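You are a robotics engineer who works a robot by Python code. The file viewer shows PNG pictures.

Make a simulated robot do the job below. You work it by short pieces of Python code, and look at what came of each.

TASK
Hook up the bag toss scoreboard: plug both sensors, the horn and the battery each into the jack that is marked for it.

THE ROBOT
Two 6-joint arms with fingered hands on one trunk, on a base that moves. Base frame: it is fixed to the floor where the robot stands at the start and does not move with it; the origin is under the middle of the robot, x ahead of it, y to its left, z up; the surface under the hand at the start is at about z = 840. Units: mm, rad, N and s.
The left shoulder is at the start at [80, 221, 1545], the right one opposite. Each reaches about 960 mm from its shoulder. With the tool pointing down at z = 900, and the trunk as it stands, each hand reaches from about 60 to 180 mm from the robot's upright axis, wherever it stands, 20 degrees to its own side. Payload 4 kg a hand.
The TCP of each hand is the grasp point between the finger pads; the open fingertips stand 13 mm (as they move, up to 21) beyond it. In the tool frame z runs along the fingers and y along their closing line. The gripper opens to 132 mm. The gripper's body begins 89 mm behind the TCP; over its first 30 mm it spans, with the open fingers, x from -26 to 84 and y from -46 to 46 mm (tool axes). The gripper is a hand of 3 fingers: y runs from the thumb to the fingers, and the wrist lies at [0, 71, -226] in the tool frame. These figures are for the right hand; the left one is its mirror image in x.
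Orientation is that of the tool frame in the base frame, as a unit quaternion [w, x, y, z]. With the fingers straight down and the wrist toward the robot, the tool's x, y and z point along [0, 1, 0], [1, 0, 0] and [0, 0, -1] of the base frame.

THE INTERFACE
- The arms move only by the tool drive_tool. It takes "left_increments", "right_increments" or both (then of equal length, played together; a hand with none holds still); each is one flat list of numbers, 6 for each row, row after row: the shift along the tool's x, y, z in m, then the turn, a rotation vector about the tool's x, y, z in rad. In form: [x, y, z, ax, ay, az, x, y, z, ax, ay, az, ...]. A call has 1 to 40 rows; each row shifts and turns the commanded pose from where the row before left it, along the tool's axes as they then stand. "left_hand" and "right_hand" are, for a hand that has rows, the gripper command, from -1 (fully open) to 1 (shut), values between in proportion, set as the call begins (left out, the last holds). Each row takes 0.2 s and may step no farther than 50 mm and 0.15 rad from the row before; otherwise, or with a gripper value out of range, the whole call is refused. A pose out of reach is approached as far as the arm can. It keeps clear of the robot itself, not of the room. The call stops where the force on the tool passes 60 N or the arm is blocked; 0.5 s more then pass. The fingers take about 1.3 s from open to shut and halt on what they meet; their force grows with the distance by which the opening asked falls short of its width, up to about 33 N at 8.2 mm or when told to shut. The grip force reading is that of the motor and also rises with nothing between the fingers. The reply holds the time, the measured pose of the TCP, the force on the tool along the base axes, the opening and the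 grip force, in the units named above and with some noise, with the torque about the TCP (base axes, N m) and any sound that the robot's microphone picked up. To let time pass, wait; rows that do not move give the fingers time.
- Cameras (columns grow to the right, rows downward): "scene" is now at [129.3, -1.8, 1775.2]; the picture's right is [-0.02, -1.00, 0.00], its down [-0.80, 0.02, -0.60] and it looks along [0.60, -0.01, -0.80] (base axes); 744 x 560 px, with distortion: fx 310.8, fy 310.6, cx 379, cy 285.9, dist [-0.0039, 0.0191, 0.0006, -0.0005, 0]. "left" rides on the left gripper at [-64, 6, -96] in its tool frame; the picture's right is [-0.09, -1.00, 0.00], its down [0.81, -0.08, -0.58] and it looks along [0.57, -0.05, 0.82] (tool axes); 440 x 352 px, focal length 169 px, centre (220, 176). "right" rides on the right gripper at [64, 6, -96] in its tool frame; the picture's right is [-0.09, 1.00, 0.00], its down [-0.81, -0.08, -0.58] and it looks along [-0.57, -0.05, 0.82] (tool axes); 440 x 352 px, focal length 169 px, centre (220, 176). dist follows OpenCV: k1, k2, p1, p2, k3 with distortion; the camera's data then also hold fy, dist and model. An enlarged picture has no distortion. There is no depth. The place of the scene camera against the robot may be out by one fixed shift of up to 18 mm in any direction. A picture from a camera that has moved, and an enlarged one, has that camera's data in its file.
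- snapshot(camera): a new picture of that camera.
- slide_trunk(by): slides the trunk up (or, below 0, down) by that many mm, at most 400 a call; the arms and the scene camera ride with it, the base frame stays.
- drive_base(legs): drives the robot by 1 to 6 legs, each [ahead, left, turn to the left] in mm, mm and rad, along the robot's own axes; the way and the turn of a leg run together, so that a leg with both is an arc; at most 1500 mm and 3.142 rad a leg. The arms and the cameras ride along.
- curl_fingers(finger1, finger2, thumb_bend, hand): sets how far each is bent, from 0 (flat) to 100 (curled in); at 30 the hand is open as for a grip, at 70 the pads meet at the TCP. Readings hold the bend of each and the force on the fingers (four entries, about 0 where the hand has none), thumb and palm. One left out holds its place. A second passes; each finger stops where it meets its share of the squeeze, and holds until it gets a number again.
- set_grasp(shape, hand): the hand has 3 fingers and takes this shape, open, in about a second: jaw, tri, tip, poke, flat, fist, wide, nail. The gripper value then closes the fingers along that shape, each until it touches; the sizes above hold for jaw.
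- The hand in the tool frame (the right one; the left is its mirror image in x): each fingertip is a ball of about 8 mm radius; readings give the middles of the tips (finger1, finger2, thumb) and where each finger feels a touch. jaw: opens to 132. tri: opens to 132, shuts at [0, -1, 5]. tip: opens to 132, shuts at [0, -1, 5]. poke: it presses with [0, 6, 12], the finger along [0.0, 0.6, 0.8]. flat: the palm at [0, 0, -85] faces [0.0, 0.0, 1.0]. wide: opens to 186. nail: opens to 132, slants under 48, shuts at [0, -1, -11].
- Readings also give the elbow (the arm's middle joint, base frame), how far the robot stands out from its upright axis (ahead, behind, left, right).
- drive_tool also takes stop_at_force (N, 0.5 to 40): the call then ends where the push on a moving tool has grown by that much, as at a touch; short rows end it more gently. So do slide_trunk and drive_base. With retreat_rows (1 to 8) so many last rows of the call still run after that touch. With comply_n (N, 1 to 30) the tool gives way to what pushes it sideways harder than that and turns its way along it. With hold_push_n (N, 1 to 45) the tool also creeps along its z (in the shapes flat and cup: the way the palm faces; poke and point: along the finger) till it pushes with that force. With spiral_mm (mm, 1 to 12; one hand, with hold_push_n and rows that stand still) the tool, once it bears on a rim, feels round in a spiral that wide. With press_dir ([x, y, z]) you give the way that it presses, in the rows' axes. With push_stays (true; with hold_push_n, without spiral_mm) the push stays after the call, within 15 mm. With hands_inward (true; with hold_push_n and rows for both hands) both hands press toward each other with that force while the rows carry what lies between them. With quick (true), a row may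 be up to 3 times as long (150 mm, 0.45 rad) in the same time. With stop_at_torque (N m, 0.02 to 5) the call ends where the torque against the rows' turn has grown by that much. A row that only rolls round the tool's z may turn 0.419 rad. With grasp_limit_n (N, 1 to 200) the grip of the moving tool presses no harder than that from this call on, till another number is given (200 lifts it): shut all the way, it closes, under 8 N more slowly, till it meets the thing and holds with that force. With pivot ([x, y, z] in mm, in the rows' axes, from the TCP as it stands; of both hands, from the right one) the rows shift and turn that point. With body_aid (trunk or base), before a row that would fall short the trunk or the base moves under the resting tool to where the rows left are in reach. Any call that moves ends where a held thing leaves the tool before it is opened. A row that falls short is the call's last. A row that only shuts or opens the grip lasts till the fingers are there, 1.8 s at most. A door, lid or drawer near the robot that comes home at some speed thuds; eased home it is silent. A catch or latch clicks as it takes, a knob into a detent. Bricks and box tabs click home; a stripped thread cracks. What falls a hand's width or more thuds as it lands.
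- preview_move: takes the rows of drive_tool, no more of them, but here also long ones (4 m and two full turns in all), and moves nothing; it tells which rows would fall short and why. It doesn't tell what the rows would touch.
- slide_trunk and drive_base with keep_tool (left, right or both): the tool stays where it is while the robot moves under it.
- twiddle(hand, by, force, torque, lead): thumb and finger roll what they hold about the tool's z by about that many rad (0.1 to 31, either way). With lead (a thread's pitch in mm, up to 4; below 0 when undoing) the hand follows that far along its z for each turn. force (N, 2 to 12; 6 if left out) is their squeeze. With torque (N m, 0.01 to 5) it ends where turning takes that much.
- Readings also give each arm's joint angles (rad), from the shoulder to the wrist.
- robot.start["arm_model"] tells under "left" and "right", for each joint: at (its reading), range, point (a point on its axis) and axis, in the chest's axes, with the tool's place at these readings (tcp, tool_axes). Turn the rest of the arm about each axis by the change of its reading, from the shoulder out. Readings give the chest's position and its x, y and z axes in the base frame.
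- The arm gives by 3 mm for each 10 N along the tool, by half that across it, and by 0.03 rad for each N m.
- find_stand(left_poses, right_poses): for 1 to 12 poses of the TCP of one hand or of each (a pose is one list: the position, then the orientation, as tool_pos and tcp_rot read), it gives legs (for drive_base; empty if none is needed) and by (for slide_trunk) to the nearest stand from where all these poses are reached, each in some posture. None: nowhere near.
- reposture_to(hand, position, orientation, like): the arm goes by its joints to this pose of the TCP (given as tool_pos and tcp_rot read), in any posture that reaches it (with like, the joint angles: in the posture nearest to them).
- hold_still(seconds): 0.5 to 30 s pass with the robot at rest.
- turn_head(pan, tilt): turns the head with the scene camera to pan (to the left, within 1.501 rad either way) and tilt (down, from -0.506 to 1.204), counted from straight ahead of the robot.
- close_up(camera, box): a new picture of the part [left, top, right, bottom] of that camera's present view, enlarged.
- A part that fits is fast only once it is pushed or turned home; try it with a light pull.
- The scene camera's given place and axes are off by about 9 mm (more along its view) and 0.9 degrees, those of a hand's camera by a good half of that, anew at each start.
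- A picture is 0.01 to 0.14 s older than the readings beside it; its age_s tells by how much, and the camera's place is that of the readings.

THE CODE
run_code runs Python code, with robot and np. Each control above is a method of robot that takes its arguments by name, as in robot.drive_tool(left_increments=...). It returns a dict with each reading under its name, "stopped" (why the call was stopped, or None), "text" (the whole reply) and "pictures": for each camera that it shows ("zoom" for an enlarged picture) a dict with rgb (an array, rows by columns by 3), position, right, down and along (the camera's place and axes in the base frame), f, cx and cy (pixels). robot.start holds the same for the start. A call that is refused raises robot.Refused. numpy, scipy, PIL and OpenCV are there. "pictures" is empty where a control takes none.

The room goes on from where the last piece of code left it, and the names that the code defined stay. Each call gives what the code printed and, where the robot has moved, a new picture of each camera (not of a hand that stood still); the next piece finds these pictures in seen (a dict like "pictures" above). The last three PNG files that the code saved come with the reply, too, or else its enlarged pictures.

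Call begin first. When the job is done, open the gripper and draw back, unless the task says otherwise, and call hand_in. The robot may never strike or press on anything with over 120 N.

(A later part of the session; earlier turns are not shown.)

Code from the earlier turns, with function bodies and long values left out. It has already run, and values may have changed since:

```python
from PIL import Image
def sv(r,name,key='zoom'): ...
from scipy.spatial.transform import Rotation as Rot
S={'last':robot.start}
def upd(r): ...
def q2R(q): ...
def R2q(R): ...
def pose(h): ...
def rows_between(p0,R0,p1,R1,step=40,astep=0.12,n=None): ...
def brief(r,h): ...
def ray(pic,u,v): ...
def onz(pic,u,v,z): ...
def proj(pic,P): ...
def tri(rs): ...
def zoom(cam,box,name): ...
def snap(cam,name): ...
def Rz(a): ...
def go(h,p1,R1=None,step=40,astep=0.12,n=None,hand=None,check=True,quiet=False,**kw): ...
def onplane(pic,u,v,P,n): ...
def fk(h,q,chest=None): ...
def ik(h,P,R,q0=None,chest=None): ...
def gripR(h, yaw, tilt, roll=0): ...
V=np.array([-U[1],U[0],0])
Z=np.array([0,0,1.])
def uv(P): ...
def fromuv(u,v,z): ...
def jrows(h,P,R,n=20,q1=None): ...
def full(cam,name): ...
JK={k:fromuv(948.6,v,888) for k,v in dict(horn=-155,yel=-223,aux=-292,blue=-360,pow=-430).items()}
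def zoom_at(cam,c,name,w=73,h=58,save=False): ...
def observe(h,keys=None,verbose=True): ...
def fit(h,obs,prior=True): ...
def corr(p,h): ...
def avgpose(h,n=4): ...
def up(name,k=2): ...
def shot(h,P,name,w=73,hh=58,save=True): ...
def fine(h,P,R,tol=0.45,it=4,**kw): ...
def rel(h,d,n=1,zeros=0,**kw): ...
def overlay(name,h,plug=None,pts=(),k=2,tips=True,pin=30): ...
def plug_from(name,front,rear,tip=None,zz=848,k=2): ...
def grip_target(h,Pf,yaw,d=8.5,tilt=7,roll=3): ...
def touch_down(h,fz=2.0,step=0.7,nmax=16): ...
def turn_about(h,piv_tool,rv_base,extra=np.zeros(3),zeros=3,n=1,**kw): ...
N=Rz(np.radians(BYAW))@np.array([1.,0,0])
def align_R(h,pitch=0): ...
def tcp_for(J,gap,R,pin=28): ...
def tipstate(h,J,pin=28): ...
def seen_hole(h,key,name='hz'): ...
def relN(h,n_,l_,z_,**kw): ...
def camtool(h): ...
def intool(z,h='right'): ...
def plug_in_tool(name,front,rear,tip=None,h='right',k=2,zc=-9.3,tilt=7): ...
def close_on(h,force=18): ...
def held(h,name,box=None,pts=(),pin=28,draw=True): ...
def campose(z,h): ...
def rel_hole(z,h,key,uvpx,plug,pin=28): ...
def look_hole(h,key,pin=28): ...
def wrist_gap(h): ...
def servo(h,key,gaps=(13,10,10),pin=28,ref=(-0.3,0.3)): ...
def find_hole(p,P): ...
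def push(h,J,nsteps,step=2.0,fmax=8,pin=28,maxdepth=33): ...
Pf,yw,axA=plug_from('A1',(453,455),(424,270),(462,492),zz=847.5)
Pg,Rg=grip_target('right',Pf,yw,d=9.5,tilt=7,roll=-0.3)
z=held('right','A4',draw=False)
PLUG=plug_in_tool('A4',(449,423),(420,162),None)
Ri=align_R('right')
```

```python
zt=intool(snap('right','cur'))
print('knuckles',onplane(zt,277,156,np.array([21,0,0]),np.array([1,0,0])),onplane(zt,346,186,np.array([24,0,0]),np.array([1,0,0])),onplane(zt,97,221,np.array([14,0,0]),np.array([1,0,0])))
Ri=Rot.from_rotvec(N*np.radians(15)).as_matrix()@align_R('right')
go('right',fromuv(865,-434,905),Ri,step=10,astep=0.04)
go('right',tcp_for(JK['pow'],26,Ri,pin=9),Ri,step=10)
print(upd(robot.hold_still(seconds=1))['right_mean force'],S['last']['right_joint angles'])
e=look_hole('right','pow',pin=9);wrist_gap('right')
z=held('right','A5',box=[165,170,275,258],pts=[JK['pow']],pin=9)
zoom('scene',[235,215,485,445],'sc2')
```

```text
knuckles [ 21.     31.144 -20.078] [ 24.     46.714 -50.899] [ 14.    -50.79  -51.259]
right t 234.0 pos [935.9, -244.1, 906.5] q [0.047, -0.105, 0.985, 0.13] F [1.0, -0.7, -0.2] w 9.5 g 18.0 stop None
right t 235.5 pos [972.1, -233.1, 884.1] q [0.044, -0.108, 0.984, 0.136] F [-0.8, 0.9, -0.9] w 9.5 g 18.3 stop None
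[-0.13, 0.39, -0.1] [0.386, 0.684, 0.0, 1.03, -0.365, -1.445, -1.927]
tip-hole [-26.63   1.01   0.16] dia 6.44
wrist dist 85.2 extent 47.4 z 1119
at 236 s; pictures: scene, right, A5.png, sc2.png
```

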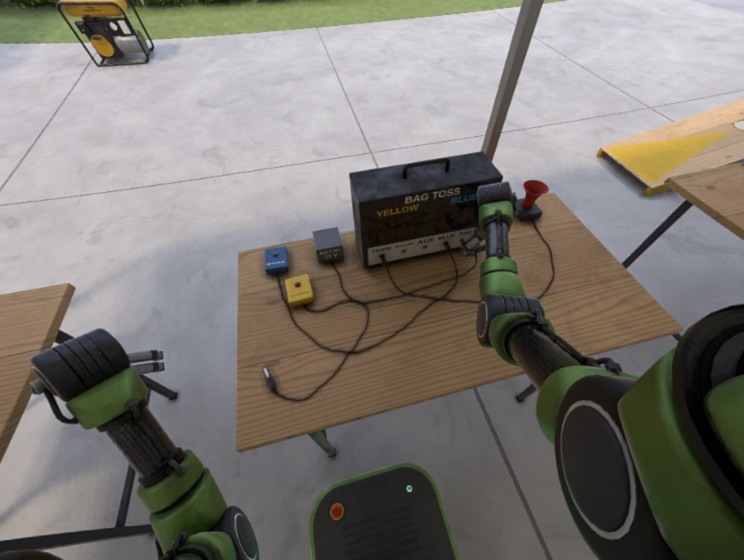

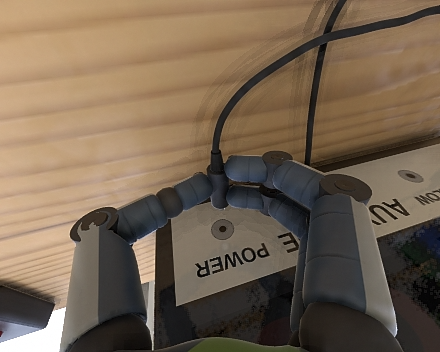

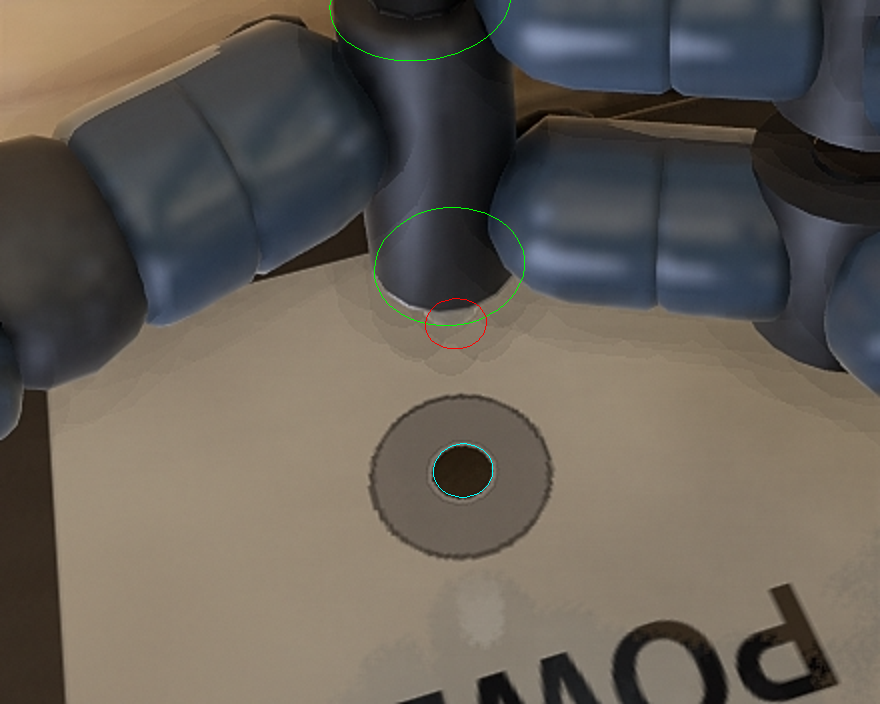

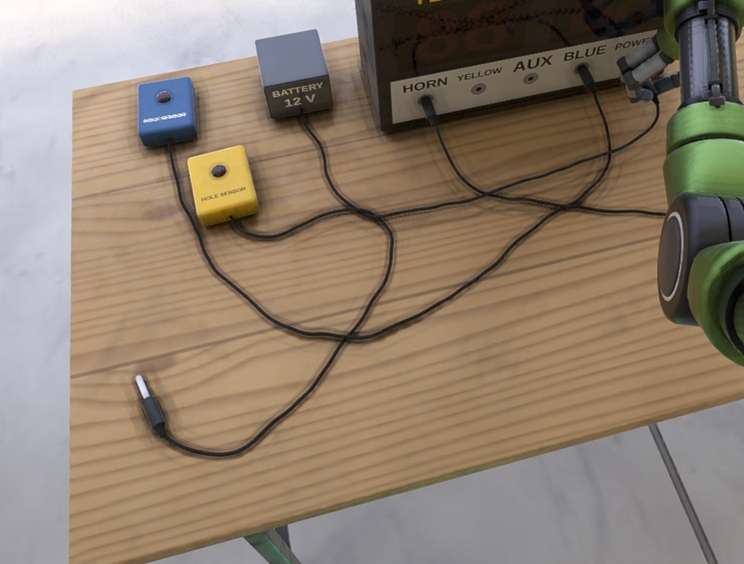

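```python
def wrist_clear(h,P,R,q0=None):
    q,e=ik(h,P,R,q0);p,Rr,pts=fk(h,q);W=P+R@np.array([0,71,-226])
    fore=pts[5]-pts[4];fore/=np.linalg.norm(fore);ra=R@np.array([0,-0.638,0.77]);a=np.cross(fore,ra);a/=np.linalg.norm(a)
    b=np.cross(a,Z);b/=np.linalg.norm(b);c=np.cross(a,b)
    pts=np.array([W+a*s+35*(b*np.cos(t)+c*np.sin(t)) for s in np.linspace(-36,36,9) for t in np.linspace(0,6.28,48)])
    d=(JK['aux']-pts)@N;low=pts[:,2]<1112
    return round(d[low].min(),1),round(d.min(),1),round(a@N,2),q.round(2),round(e,1)
R0_=Rot.from_rotvec(N*np.radians(-15)).as_matrix()@Ri
print('blue as done',wrist_clear('right',tcp_for(JK['blue'],-31,R0_)+N*2,R0_))
print('horn as done',wrist_clear('right',tcp_for(JK['horn'],-31,R0_)+N*1,R0_))
for ro in (-10,-5,0,5,10,15,25):
    Rr=Rot.from_rotvec(N*np.radians(ro)).as_matrix()@R0_
    print(ro,wrist_clear('right',tcp_for(JK['pow'],-12,Rr,pin=9),Rr))
```

```text
blue as done (np.float64(4.3), np.float64(4.3), np.float64(0.19), array([ 0.17,  0.71,  0.  ,  0.94, -0.68, -1.42, -1.69]), np.float64(0.0))
horn as done (np.float64(10.9), np.float64(9.0), np.float64(-0.07), array([-0.18,  0.71,  0.  ,  0.95, -0.71, -1.65, -1.43]), np.float64(0.0))
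-10 (np.float64(7.0), np.float64(7.0), np.float64(0.16), array([ 0.22,  0.73,  0.  ,  0.86, -0.85, -1.31, -1.67]), np.float64(0.0))
-5 (np.float64(5.8), np.float64(5.8), np.float64(0.21), array([ 0.25,  0.75,  0.  ,  0.85, -0.75, -1.31, -1.71]), np.float64(0.0))
0 (np.float64(4.8), np.float64(4.8), np.float64(0.24), array([ 0.28,  0.77,  0.  ,  0.84, -0.66, -1.32, -1.75]), np.float64(0.0))
5 (np.float64(3.9), np.float64(3.9), np.float64(0.28), array([ 0.3 ,  0.79,  0.  ,  0.81, -0.56, -1.32, -1.78]), np.float64(0.0))
10 (np.float64(3.1), np.float64(3.1), np.float64(0.31), array([ 0.33,  0.82,  0.  ,  0.77, -0.47, -1.32, -1.81]), np.float64(0.0))
15 (np.float64(2.4), np.float64(2.4), np.float64(0.33), array([ 0.36,  0.85,  0.  ,  0.71, -0.38, -1.32, -1.84]), np.float64(0.0))
25 (np.float64(1.4), np.float64(1.3), np.float64(0.38), array([ 0.42,  0.96,  0.  ,  0.51, -0.21, -1.27, -1.9 ]), np.float64(0.0))
at 236 s; pictures: none, as the robot has not moved
```

```python
Ri=Rot.from_rotvec(N*np.radians(-16)).as_matrix()@align_R('right')
go('right',tcp_for(JK['pow'],24,Ri,pin=9),Ri,astep=0.04)
print(tipstate('right',JK['pow'],9),pose('right')[1][2])
e=servo('right','pow',gaps=(15,11),pin=9,ref=(-0.1,0.0))
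z=held('right','A5',box=[185,175,265,239],pts=[JK['pow']],pin=9)
```

```text
right t 238.4 pos [975.3, -235.1, 883.0] q [0.061, -0.117, 0.991, 0.0] F [0.5, 0.1, 0.4] w 9.0 g 18.4 stop None
(array([-23.75 ,   0.146,  -0.008]), array([ 0.187, -0.04 ])) [-0.121 -0.014 -0.993]
tip-hole [-23.54   0.83  -0.13] dia 6.37
uvz [ 913.361 -431.426  881.7  ] F [-0.797  0.578  0.4  ] w 9.0 g 18.4 stop None
tip-hole [-16.31   0.77   0.18] dia 6.36
uvz [ 919.045 -434.986  881.5  ] F [ 0.347  1.153 -0.1  ] w 8.9 g 17.8 stop None
tip-hole [-10.01  -1.43  -1.25] dia 6.29
at 240 s; pictures: scene, right, A5.png
```

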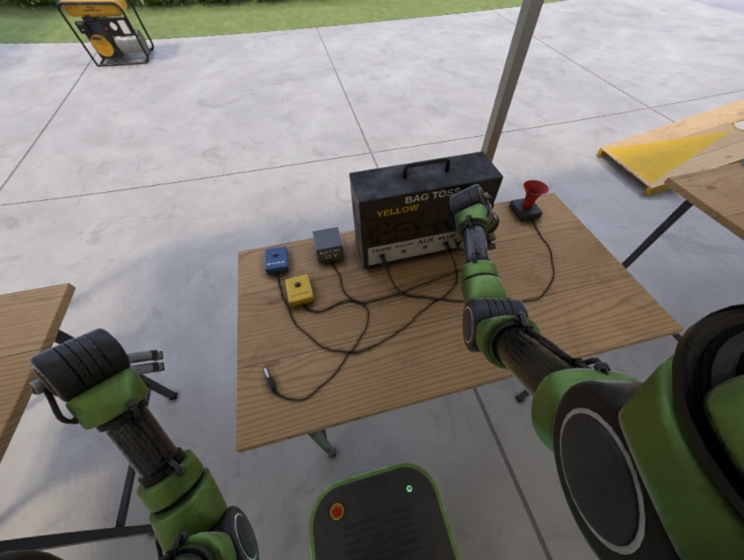

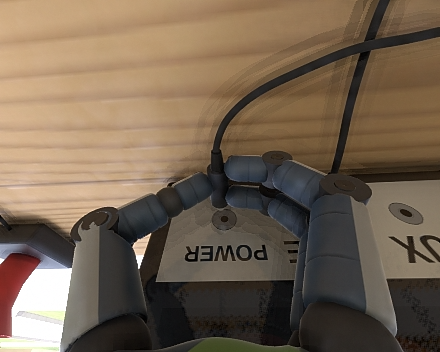

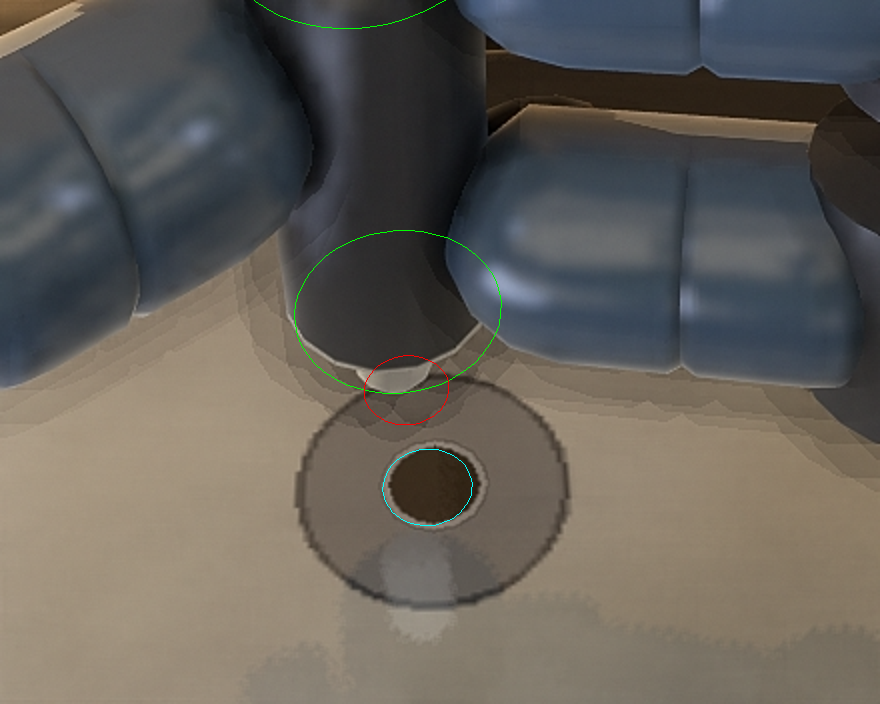

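```python
z=held('right','A6',box=[170,145,270,225],pts=[JK['pow']],pin=9)
im=Image.open('A6.png');g=np.asarray(z['rgb']).astype(float);g=(np.clip(g/140,0,1)**0.7*255).astype('uint8');Image.fromarray(g).resize((880,704),Image.BICUBIC).save('A6b.png')
```

```text
at 240 s; pictures: A6.png, A6b.png
```

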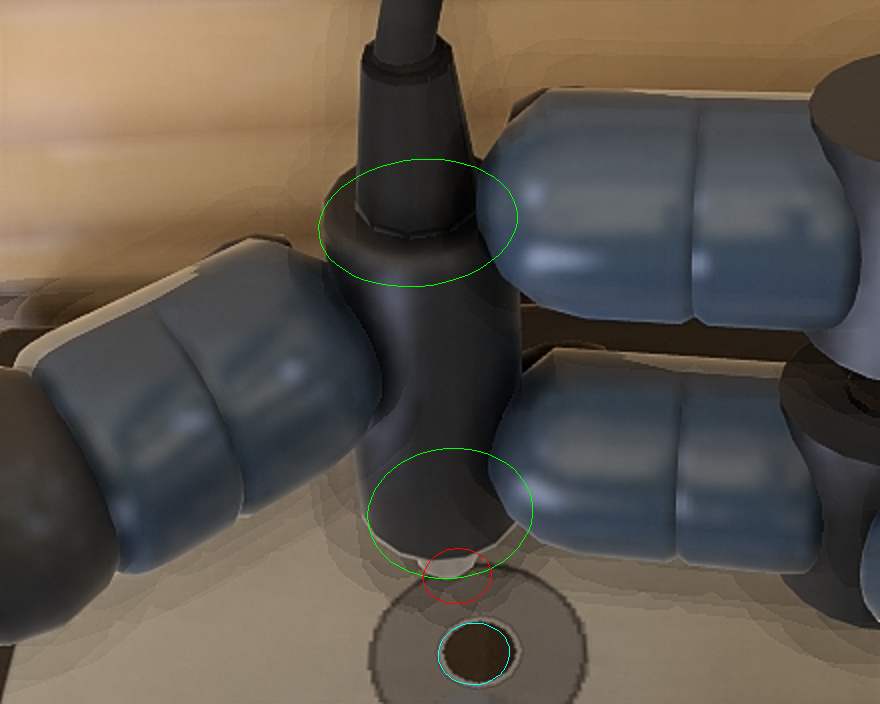

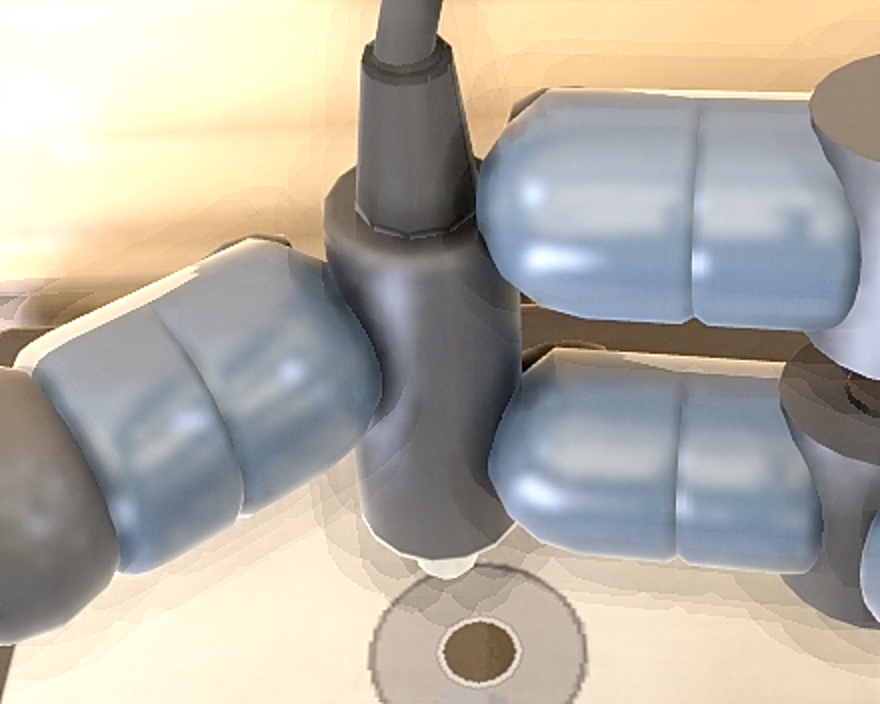

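```python
PLUG['f']=PLUG['f']+np.array([0.1,-0.8,0.1]);a=PLUG['ax']+np.array([0,-0.026,0]);PLUG['ax']=a/np.linalg.norm(a)
p,R=pose('right');Ri=align_R('right');tipw=p+R@(PLUG['f']+9*PLUG['ax'])
go('right',tipw-Ri@(PLUG['f']+9*PLUG['ax'])-N*2,Ri,n=2)
def servo2(h,key,gap,pin,ref=(-0.1,0.2),gain=0.7,it=5,tol=0.4):
    for i in range(it):
        e=look_hole(h,key,pin)
        if e is None: return
        if i>0 and abs(e[1]-ref[0])<tol and abs(e[2]-ref[1])<tol*1.4: return e
        r=relN(h,(-gap-e[0])*0.5,gain*(ref[0]-e[1]),gain*(ref[1]-e[2]),n=1,zeros=3)
    return look_hole(h,key,pin)
e=servo2('right','pow',7,9)
z=held('right','A5',box=[185,175,265,239],pts=[JK['pow']],pin=9);wrist_gap('right')
```

```text
right t 241.0 pos [986.6, -234.0, 882.4] q [0.062, -0.126, 0.99, 0.001] F [0.4, 0.7, 0.2] w 8.9 g 18.5 stop None
tip-hole [-12.87  -2.    -0.45] dia 6.32
uvz [ 920.062 -433.566  883.1  ] F [ 0.077 -0.119 -0.7  ] w 8.9 g 17.4 stop None
tip-hole [-9.71 -0.5   0.44] dia 6.32
wrist dist 70.1 extent 44.9 z 1106
at 242 s; pictures: scene, A5.png
```

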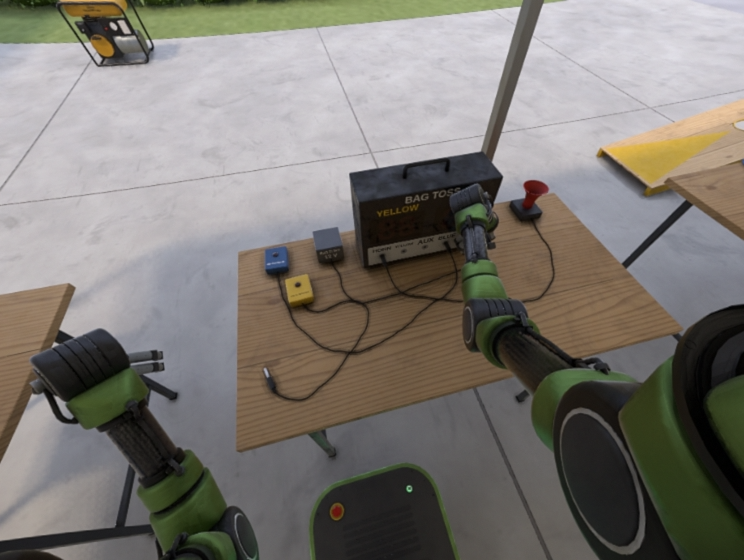

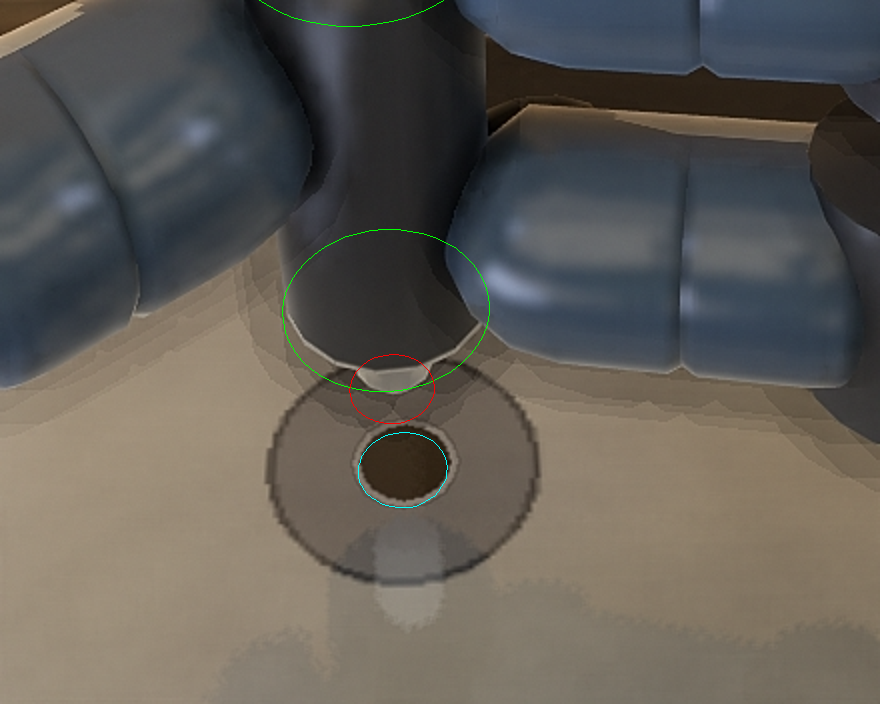

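```python
r=relN('right',4,0.3,-0.1,n=4,zeros=2)
e=look_hole('right','pow',9)
z=held('right','A5',box=[185,175,265,239],pts=[JK['pow']],pin=9)
r=push('right',JK['pow'],9,step=1.3,fmax=4,pin=9,maxdepth=5)
z=held('right','A6',box=[185,175,265,239],pts=[JK['pow']],pin=9);wrist_gap('right')
```

```text
uvz [ 924.097 -432.379  882.4  ] F [-0.196  0.042 -0.9  ] w 8.9 g 17.9 stop None
tip-hole [-4.67 -0.28 -0.76] dia 6.26
[-3.4 -0.7 -1. ] F [ 0.   0.4 -0.3] [7.4, 6.9, 0.0, 0.0, 14.2, 0.0] 8.9 None []
[-2.7 -0.9  0.3] F [-0.1  0.4 -0.1] [7.4, 7.1, 0.0, 0.1, 14.1, 0.0] 8.9 None []
[-1.2 -2.2 -0.6] F [-0.   0.3 -0.3] [7.1, 7.0, 0.0, 0.0, 13.8, 0.0] 8.9 None []
[-0.3  0.2  0.9] F [-0.3  0.4 -0.4] [7.1, 7.0, 0.0, 0.1, 13.8, 0.0] 8.9 None []
[ 1.6 -0.6 -0.3] F [-0.2  0.3 -0.1] [7.0, 7.6, 0.1, 0.1, 13.9, 0.0] 8.9 None []
[ 2.1 -0.2  0.3] F [-1.5  1.   0.2] [7.2, 7.6, 0.0, 0.1, 13.8, 0.0] 9.0 None []
[ 3.2 -1.4 -0.8] F [-2.7  0.9  0.4] [7.5, 7.8, 0.1, 0.1, 13.7, 0.1] 9.0 None []
[ 3.5 -1.  -0.9] F [-3.6  0.3  0.4] [7.7, 6.8, 0.0, 0.1, 14.5, 0.1] 9.2 None []
[ 4.7 -0.4 -0.4] F [-5.8  0.5  0.1] [8.1, 6.8, 0.0, 0.0, 14.1, 0.0] 9.2 None []
wrist dist 56.4 extent 44.0 z 1106
at 252 s; pictures: scene, right, A5.png, A6.png
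```

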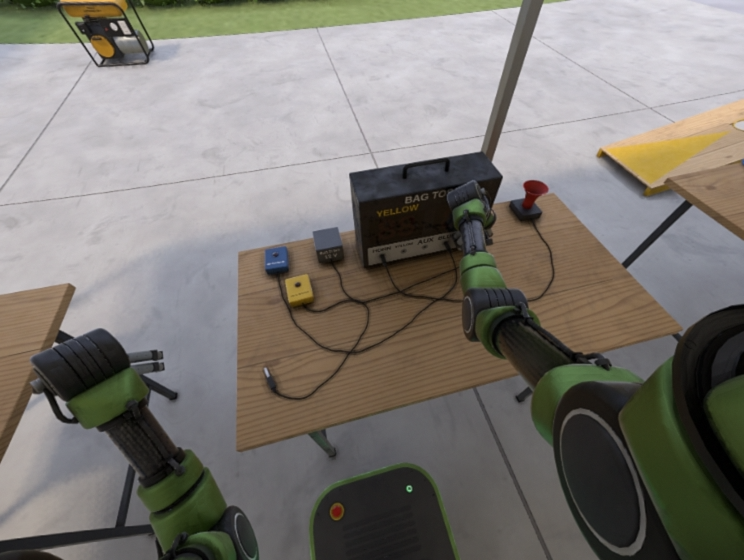

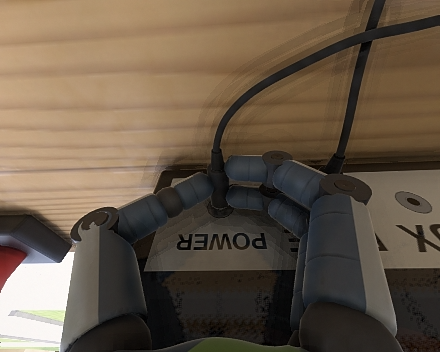

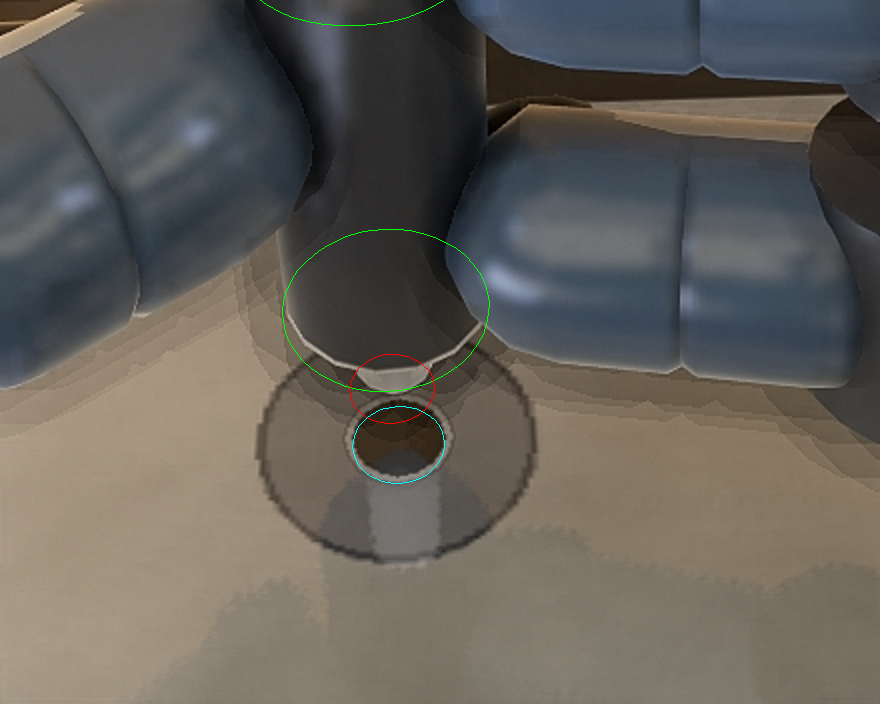

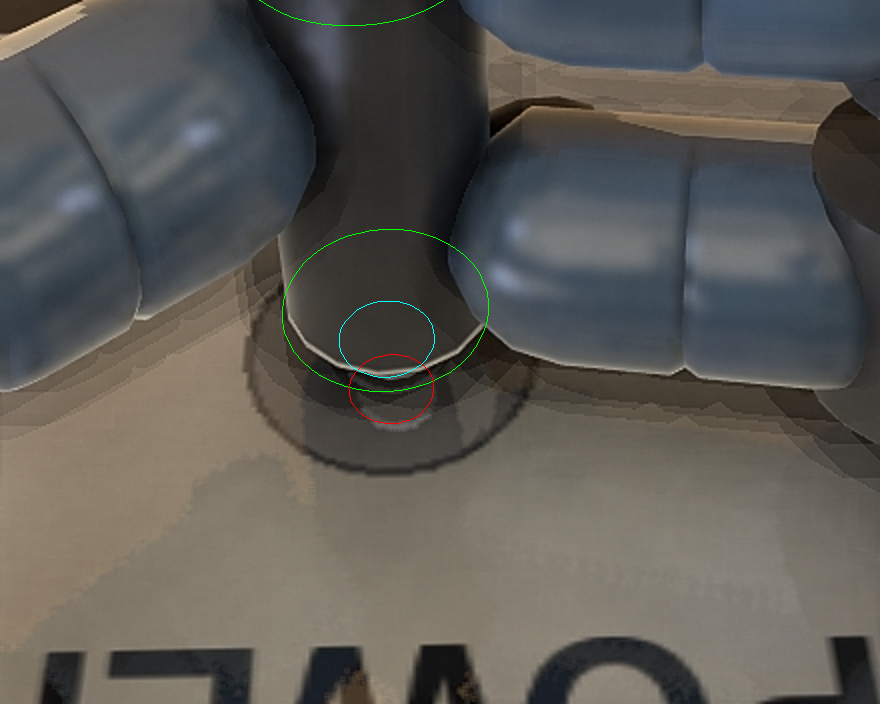

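```python
r=push('right',JK['pow'],11,step=1.2,fmax=14.5,pin=9,maxdepth=13.5)
z=held('right','A6',box=[175,170,275,250],pts=[JK['pow']],pin=9);wrist_gap('right')
zoom('scene',[340,140,520,275],'bd2')
```

```text
[ 5.1 -0.3 -0.3] F [-7.1  0.4  0.2] [8.3, 6.8, 0.1, 0.1, 14.3, 0.0] 9.2 None []
[ 4.8 -1.4 -0.4] F [-8.8  0.5  1.1] [8.3, 7.1, 0.1, 0.0, 14.3, 0.1] 9.3 None []
[ 5.1 -1.  -0.6] F [-9.6  0.3  1.3] [8.6, 6.6, 0.1, 0.0, 15.1, 0.0] 9.3 None []
[ 7.5 -0.8 -0.4] F [-11.2   0.1   0.4] [8.6, 6.5, 0.1, 0.0, 14.8, 0.0] 9.3 None []
[ 8.7 -0.1 -0.6] F [-9.9 -0.6  0.8] [8.6, 6.5, 0.0, 0.1, 15.2, 0.0] 9.3 None []
[ 8.9  0.1 -0.2] F [-9.2 -1.1  0.5] [8.7, 5.7, 0.0, 0.0, 14.8, 0.0] 9.3 None []
[10.4 -0.9  1. ] F [-9.6 -1.   0.9] [8.8, 5.9, 0.0, 0.1, 15.3, 0.0] 9.3 None []
[10.7 -1.   1.1] F [-12.3  -0.6   1.6] [9.0, 6.2, 0.0, 0.0, 15.4, 0.1] 9.3 None []
[11.7 -0.6  0.2] F [-14.1   1.2   0.8] [9.4, 6.8, 0.0, 0.0, 13.9, 0.1] 9.3 None []
[12.1 -0.5  0.1] F [-17.1   0.2   1.7] [9.3, 6.3, 0.0, 0.0, 15.2, 0.0] 9.2 None []
wrist dist 47.7 extent 43.4 z 1107
at 261 s; pictures: scene, right, A6.png, bd2.png
```

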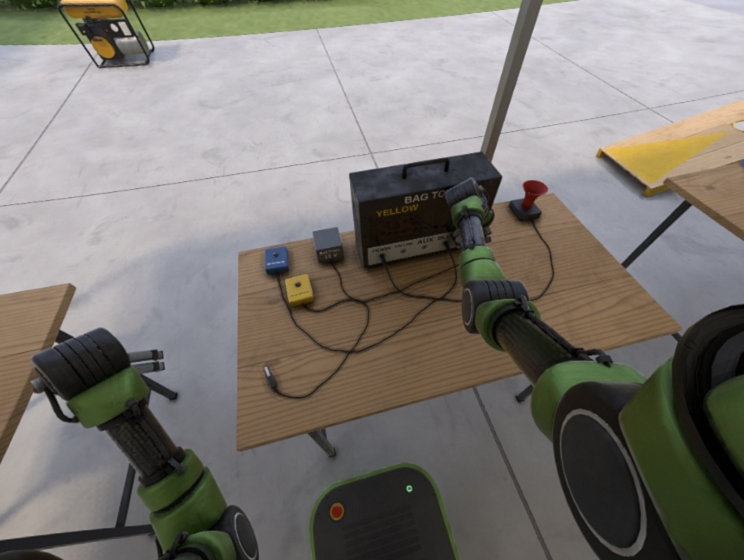

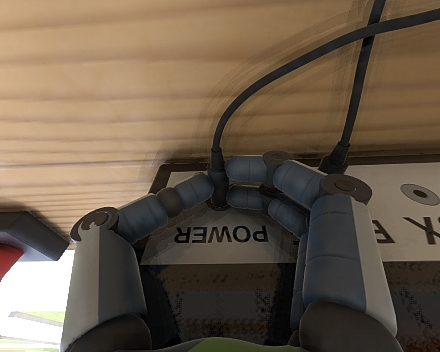

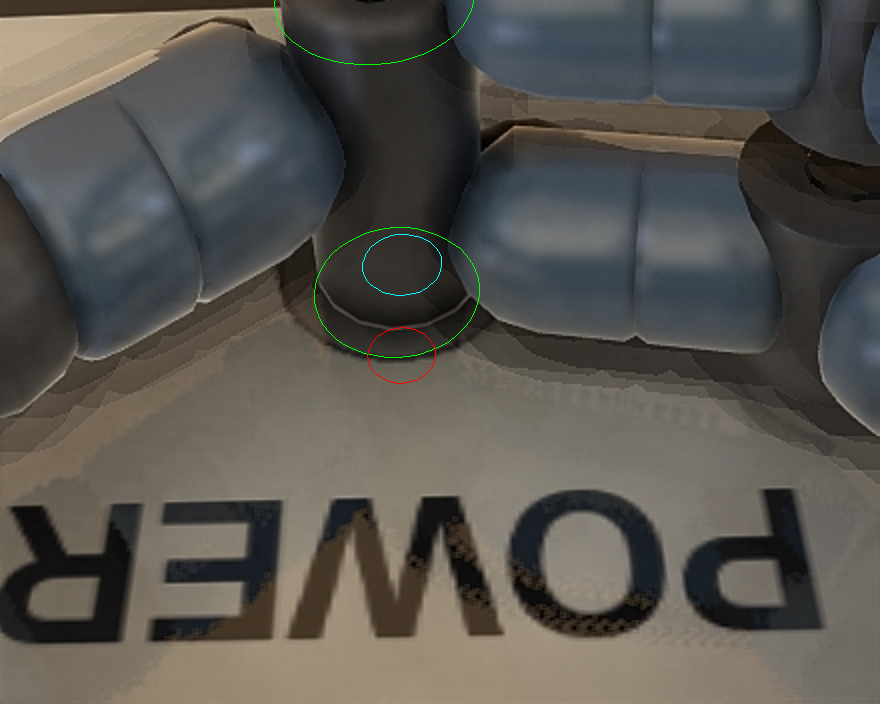

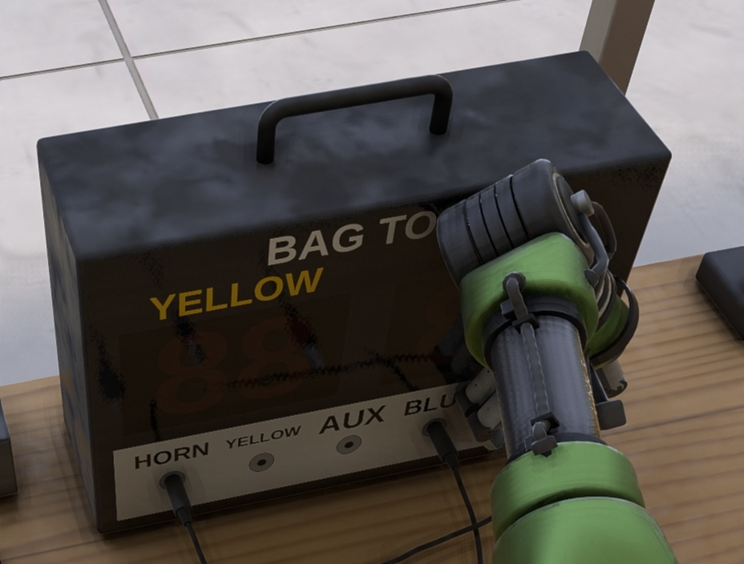

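```python
r=relN('right',-4,0,0,n=2,zeros=2)
r=relN('right',0,0,0,n=1,zeros=4,hand=0.55)
r=relN('right',-12,0,32,n=4)
r=go('right',fromuv(850,-440,950),gripR('right',12,10,0),step=20)
z=shot('right',JK['pow']-N*20,'V2',110,88);up('V2')
sc=zoom('scene',[235,215,485,445],'sc2')
sd=zoom('scene',[235,340,335,415],'sd')
```

```text
uvz [ 940.413 -432.576  883.4  ] F [-8.387 -0.978  1.6  ] w 9.2 g 17.8 stop None
uvz [ 939.553 -432.291  883.3  ] F [-0.335 -0.133 -0.2  ] w 29.4 g 0.1 stop None
uvz [ 930.681 -431.223  916.8  ] F [-0.152 -1.195 -0.2  ] w 29.4 g 0.1 stop None
right t 268.0 pos [923.0, -255.4, 950.4] q [0.085, -0.106, 0.991, 0.007] F [-0.3, -0.7, 0.1] w 29.4 g 0.0 stop None
at 268 s; pictures: scene, right, V2.png, sc2.png, sd.png
```

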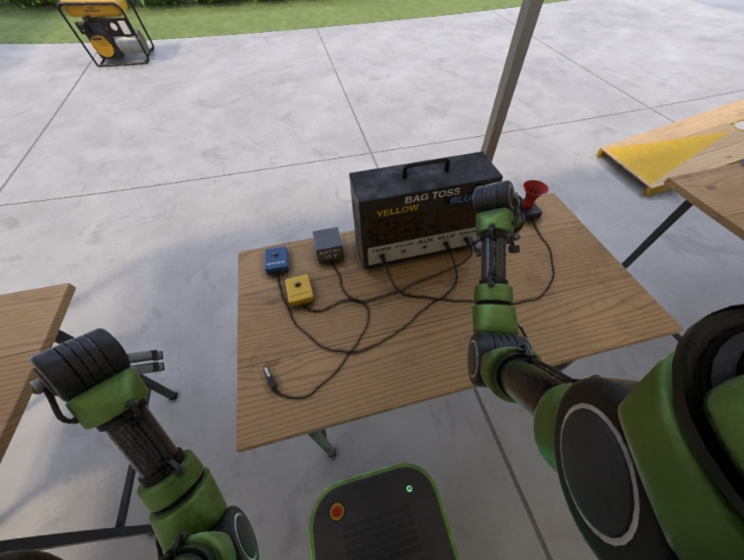

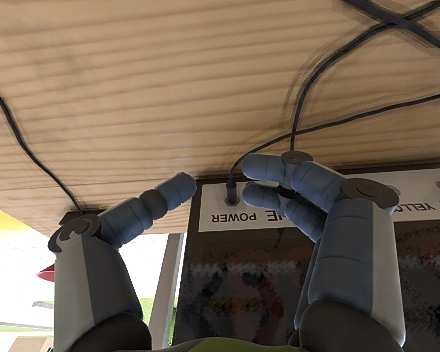

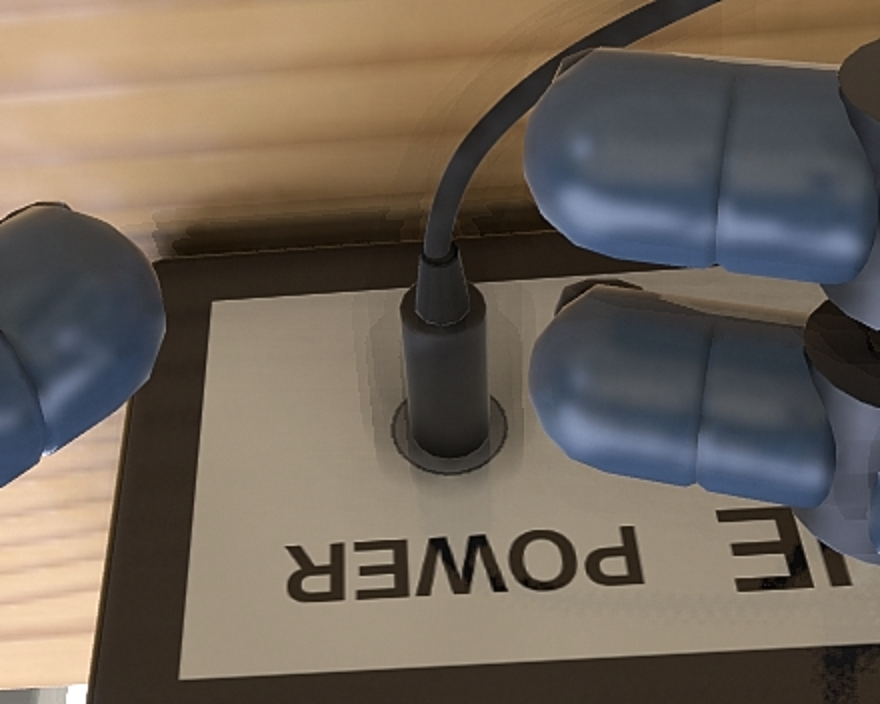

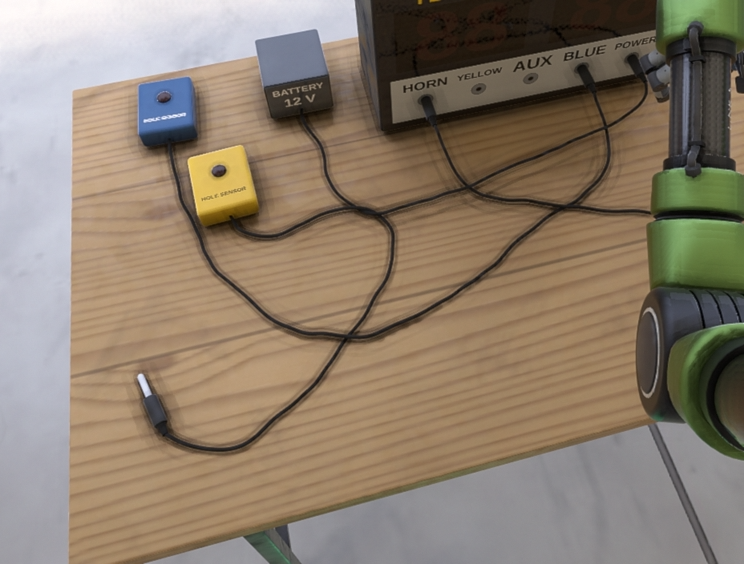

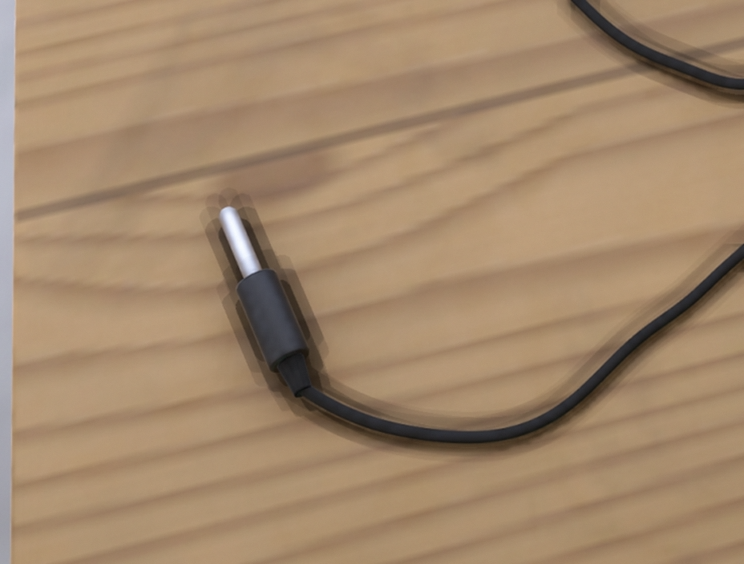

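```python
PfD,ywD,axD=plug_from('sd',(257,279),(290,359),(228,210),zz=847,k=1)
print('check scene vs hand cam: yel jack',uv(onplane(sc,479,89,JK['yel'],N)),uv(JK['yel']))
s=seen['scene']
for n_,(u_,v_,zz) in dict(ltab1=(73,285,840),ltab2=(0,440,840),lleg=(177,398,0),lleg2=(130,530,0),leg=(333,457,0),tabfl=(237,449,840)).items(): print(n_,uv(onz(s,u_,v_,zz)).round())
Pg,Rg=grip_target('right',PfD,ywD,d=9.5,tilt=7,roll=-0.3);Pg[2]=839.5
for (u_,v_,zz) in [(226,200,1375),(226,280,1375),(226,280,1450),(226,350,1450),(180,280,1450),(226,200,1480),(150,200,1450),(150,280,1420)]:
    ch=(fromuv(u_,v_,zz),Rz(np.radians(12.2)));out=[]
    for dz in (0,70):
        q,e=ik('right',Pg+Z*dz,Rg,chest=ch);out+=[q.round(2),round(e,1),uv(fk('right',q,ch)[2][3]).round()]
    print(u_,v_,zz,*out)
```

```text
front [667.129 205.286 847.   ] len 30.943094371812766 yaw 29.36952483305436 total 58.75713551838412
check scene vs hand cam: yel jack [ 958.176 -226.472  877.493] [ 958.157 -224.111  892.237]
ltab1 [1101.  757.  840.]
ltab2 [679. 767. 840.]
lleg [1033.  880.    0.]
lleg2 [536. 986.   0.]
leg [580. 164.   0.]
tabfl [525. 283. 840.]
226 200 1375 [-0.75  0.09  0.    1.76 -0.74 -1.98 -1.34] 0.0 [ 354.   28. 1005.] [-0.73  0.09  0.    1.92 -0.78 -2.01 -1.48] 29.9 [ 355.   27. 1006.]
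226 280 1375 [-0.59 -0.04  0.    1.91 -0.75 -1.89 -1.47] 0.0 [320.  71. 999.] [-0.58 -0.    0.    2.06 -0.8  -2.01 -1.63] 7.1 [ 333.   80. 1000.]
226 280 1450 [-0.59 -0.06  0.    1.71 -0.71 -1.73 -1.32] 0.0 [ 315.   68. 1074.] [-0.59 -0.05  0.    1.9  -0.74 -1.88 -1.46] 0.0 [ 319.   71. 1074.]
226 350 1450 [-0.41 -0.15  0.    1.8  -0.71 -1.61 -1.46] 0.0 [ 286.  122. 1074.] [-0.41 -0.14  0.    1.99 -0.73 -1.76 -1.6 ] 0.0 [ 290.  124. 1074.]
180 280 1450 [-0.52  0.05  0.    1.59 -0.71 -1.68 -1.37] 0.0 [ 304.   87. 1078.] [-0.52  0.06  0.    1.78 -0.74 -1.83 -1.5 ] 0.0 [ 307.   89. 1078.]
226 200 1480 [-0.75  0.08  0.    1.46 -0.68 -1.75 -1.13] 0.0 [ 352.   27. 1110.] [-0.75  0.08  0.    1.67 -0.72 -1.91 -1.27] 0.0 [ 351.   25. 1110.]
150 200 1450 [-0.64  0.24  0.    1.35 -0.7  -1.71 -1.24] 0.0 [ 327.   55. 1095.] [-0.64  0.24  0.    1.55 -0.73 -1.86 -1.38] 0.0 [ 327.   55. 1096.]
150 280 1420 [-0.49  0.12  0.    1.59 -0.72 -1.71 -1.44] 0.0 [ 298.   98. 1053.] [-0.49  0.14  0.    1.77 -0.75 -1.86 -1.58] 0.0 [ 305.  102. 1055.]
at 268 s; pictures: none, as the robot has not moved
```

```python
r=go('right',fromuv(780,-330,960),gripR('right',12,10,0),step=30)
r=upd(robot.slide_trunk(by=100));print(r['stopped'],r['chest position'])
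r=upd(robot.drive_base(legs=[[0,175,0]]));print(r['stopped'],r['robot x, y, heading'],uv(np.array(r['chest position'])))
brief(r,'right');brief(r,'left')
r=go('right',fromuv(690,80,960),gripR('right',22,10,0),step=30)
r=go('right',Pg+axD*12+Z*48,Rg,step=25)
z=shot('right',PfD-axD*10,'D1',150,120);up('D1')
```

```text
right t 269.6 pos [833.5, -161.2, 957.7] q [0.085, -0.105, 0.991, 0.01] F [-0.6, 0.5, 0.3] w 29.4 g 0.1 stop None
None [217.5, 77.2, 1474.6]
None [176.0, 249.5, 0.207] [ 228.885  210.103 1475.   ]
right t 273.5 pos [795.8, 11.8, 1058.3] q [0.085, -0.099, 0.991, 0.01] F [0.0, 0.3, 0.3] w 29.4 g 0.1 stop None
left t 273.5 pos [553.8, 738.2, 1106.5] q [-0.023, 0.971, 0.103, 0.213] F [0.1, 0.3, -0.3] w 45.9 g 0.1 stop None
right t 276.0 pos [657.1, 220.2, 958.7] q [0.085, -0.189, 0.978, 0.015] F [-0.5, 0.2, 0.0] w 29.4 g 0.0 stop None
right t 278.5 pos [606.8, 334.3, 887.3] q [0.061, -0.253, 0.966, 0.016] F [-0.4, -0.9, -0.1] w 29.4 g 0.1 stop None
at 278 s; pictures: scene, right, left, D1.png
```

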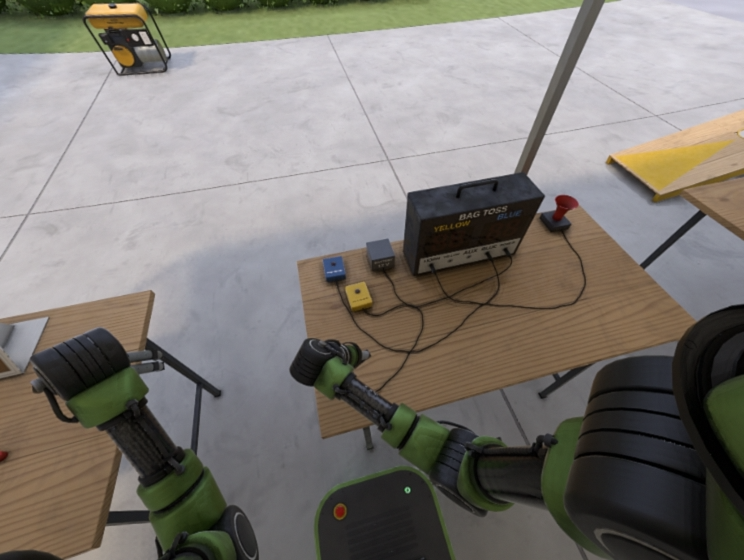

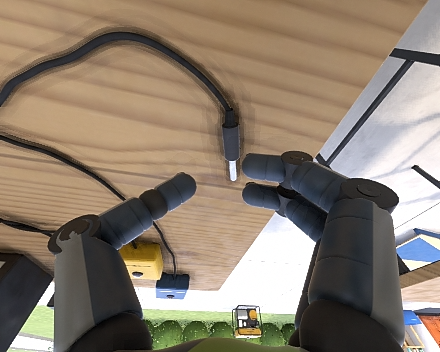

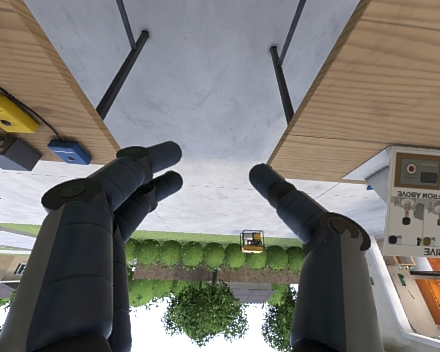

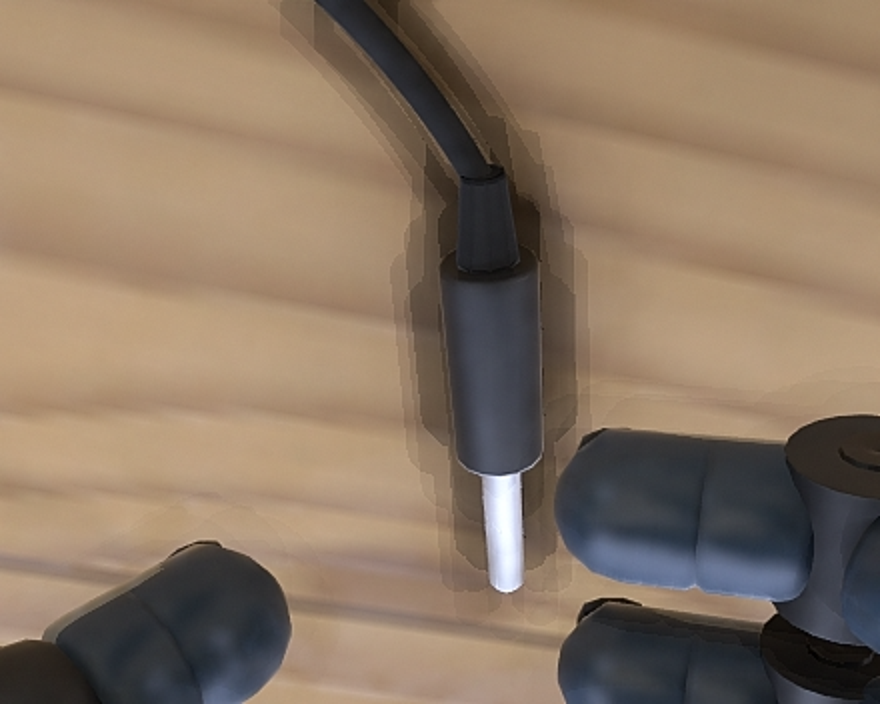

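```python
Pf,yw,axD=plug_from('D1',(499,455),(490,265),(507,582),zz=847.5)
Pg,Rg=grip_target('right',Pf,yw,d=9.3,tilt=7,roll=-0.3);Pg[2]=839.5;print(uv(Pg))
r=go('right',Pg+Z*14,Rg,hand=0.56,step=15)
r=go('right',Pg+Z*3.5,Rg,step=5)
r=touch_down('right',2.0)
z=held('right','D2',draw=False);print(uv(z['tp']),z['tR'][2])
```

```text
front [674.226 215.636 847.5  ] len 32.139745954349245 yaw 29.449288164084006 total 59.936392621104766
[655.108 210.084 839.5  ]
right t 279.7 pos [595.2, 342.0, 852.7] q [0.06, -0.255, 0.965, 0.01] F [-0.4, 0.0, 1.2] w 29.4 g 0.0 stop None
right t 280.4 pos [596.5, 342.7, 844.0] q [0.059, -0.254, 0.965, 0.015] F [-0.7, 0.0, 0.4] w 29.4 g 0.0 stop None
touch 8 [655.216 208.734 839.1  ] [-0.02, -0.34, 2.33] [0.1, 0.0, 0.0, 0.0, 2.4, 0.0] [None, None, [4.6, -22.8, -1.9]] None
[654.927 210.563 839.371] [-0.124 -0.006 -0.992]
at 289 s; pictures: scene, right, D2.png
```

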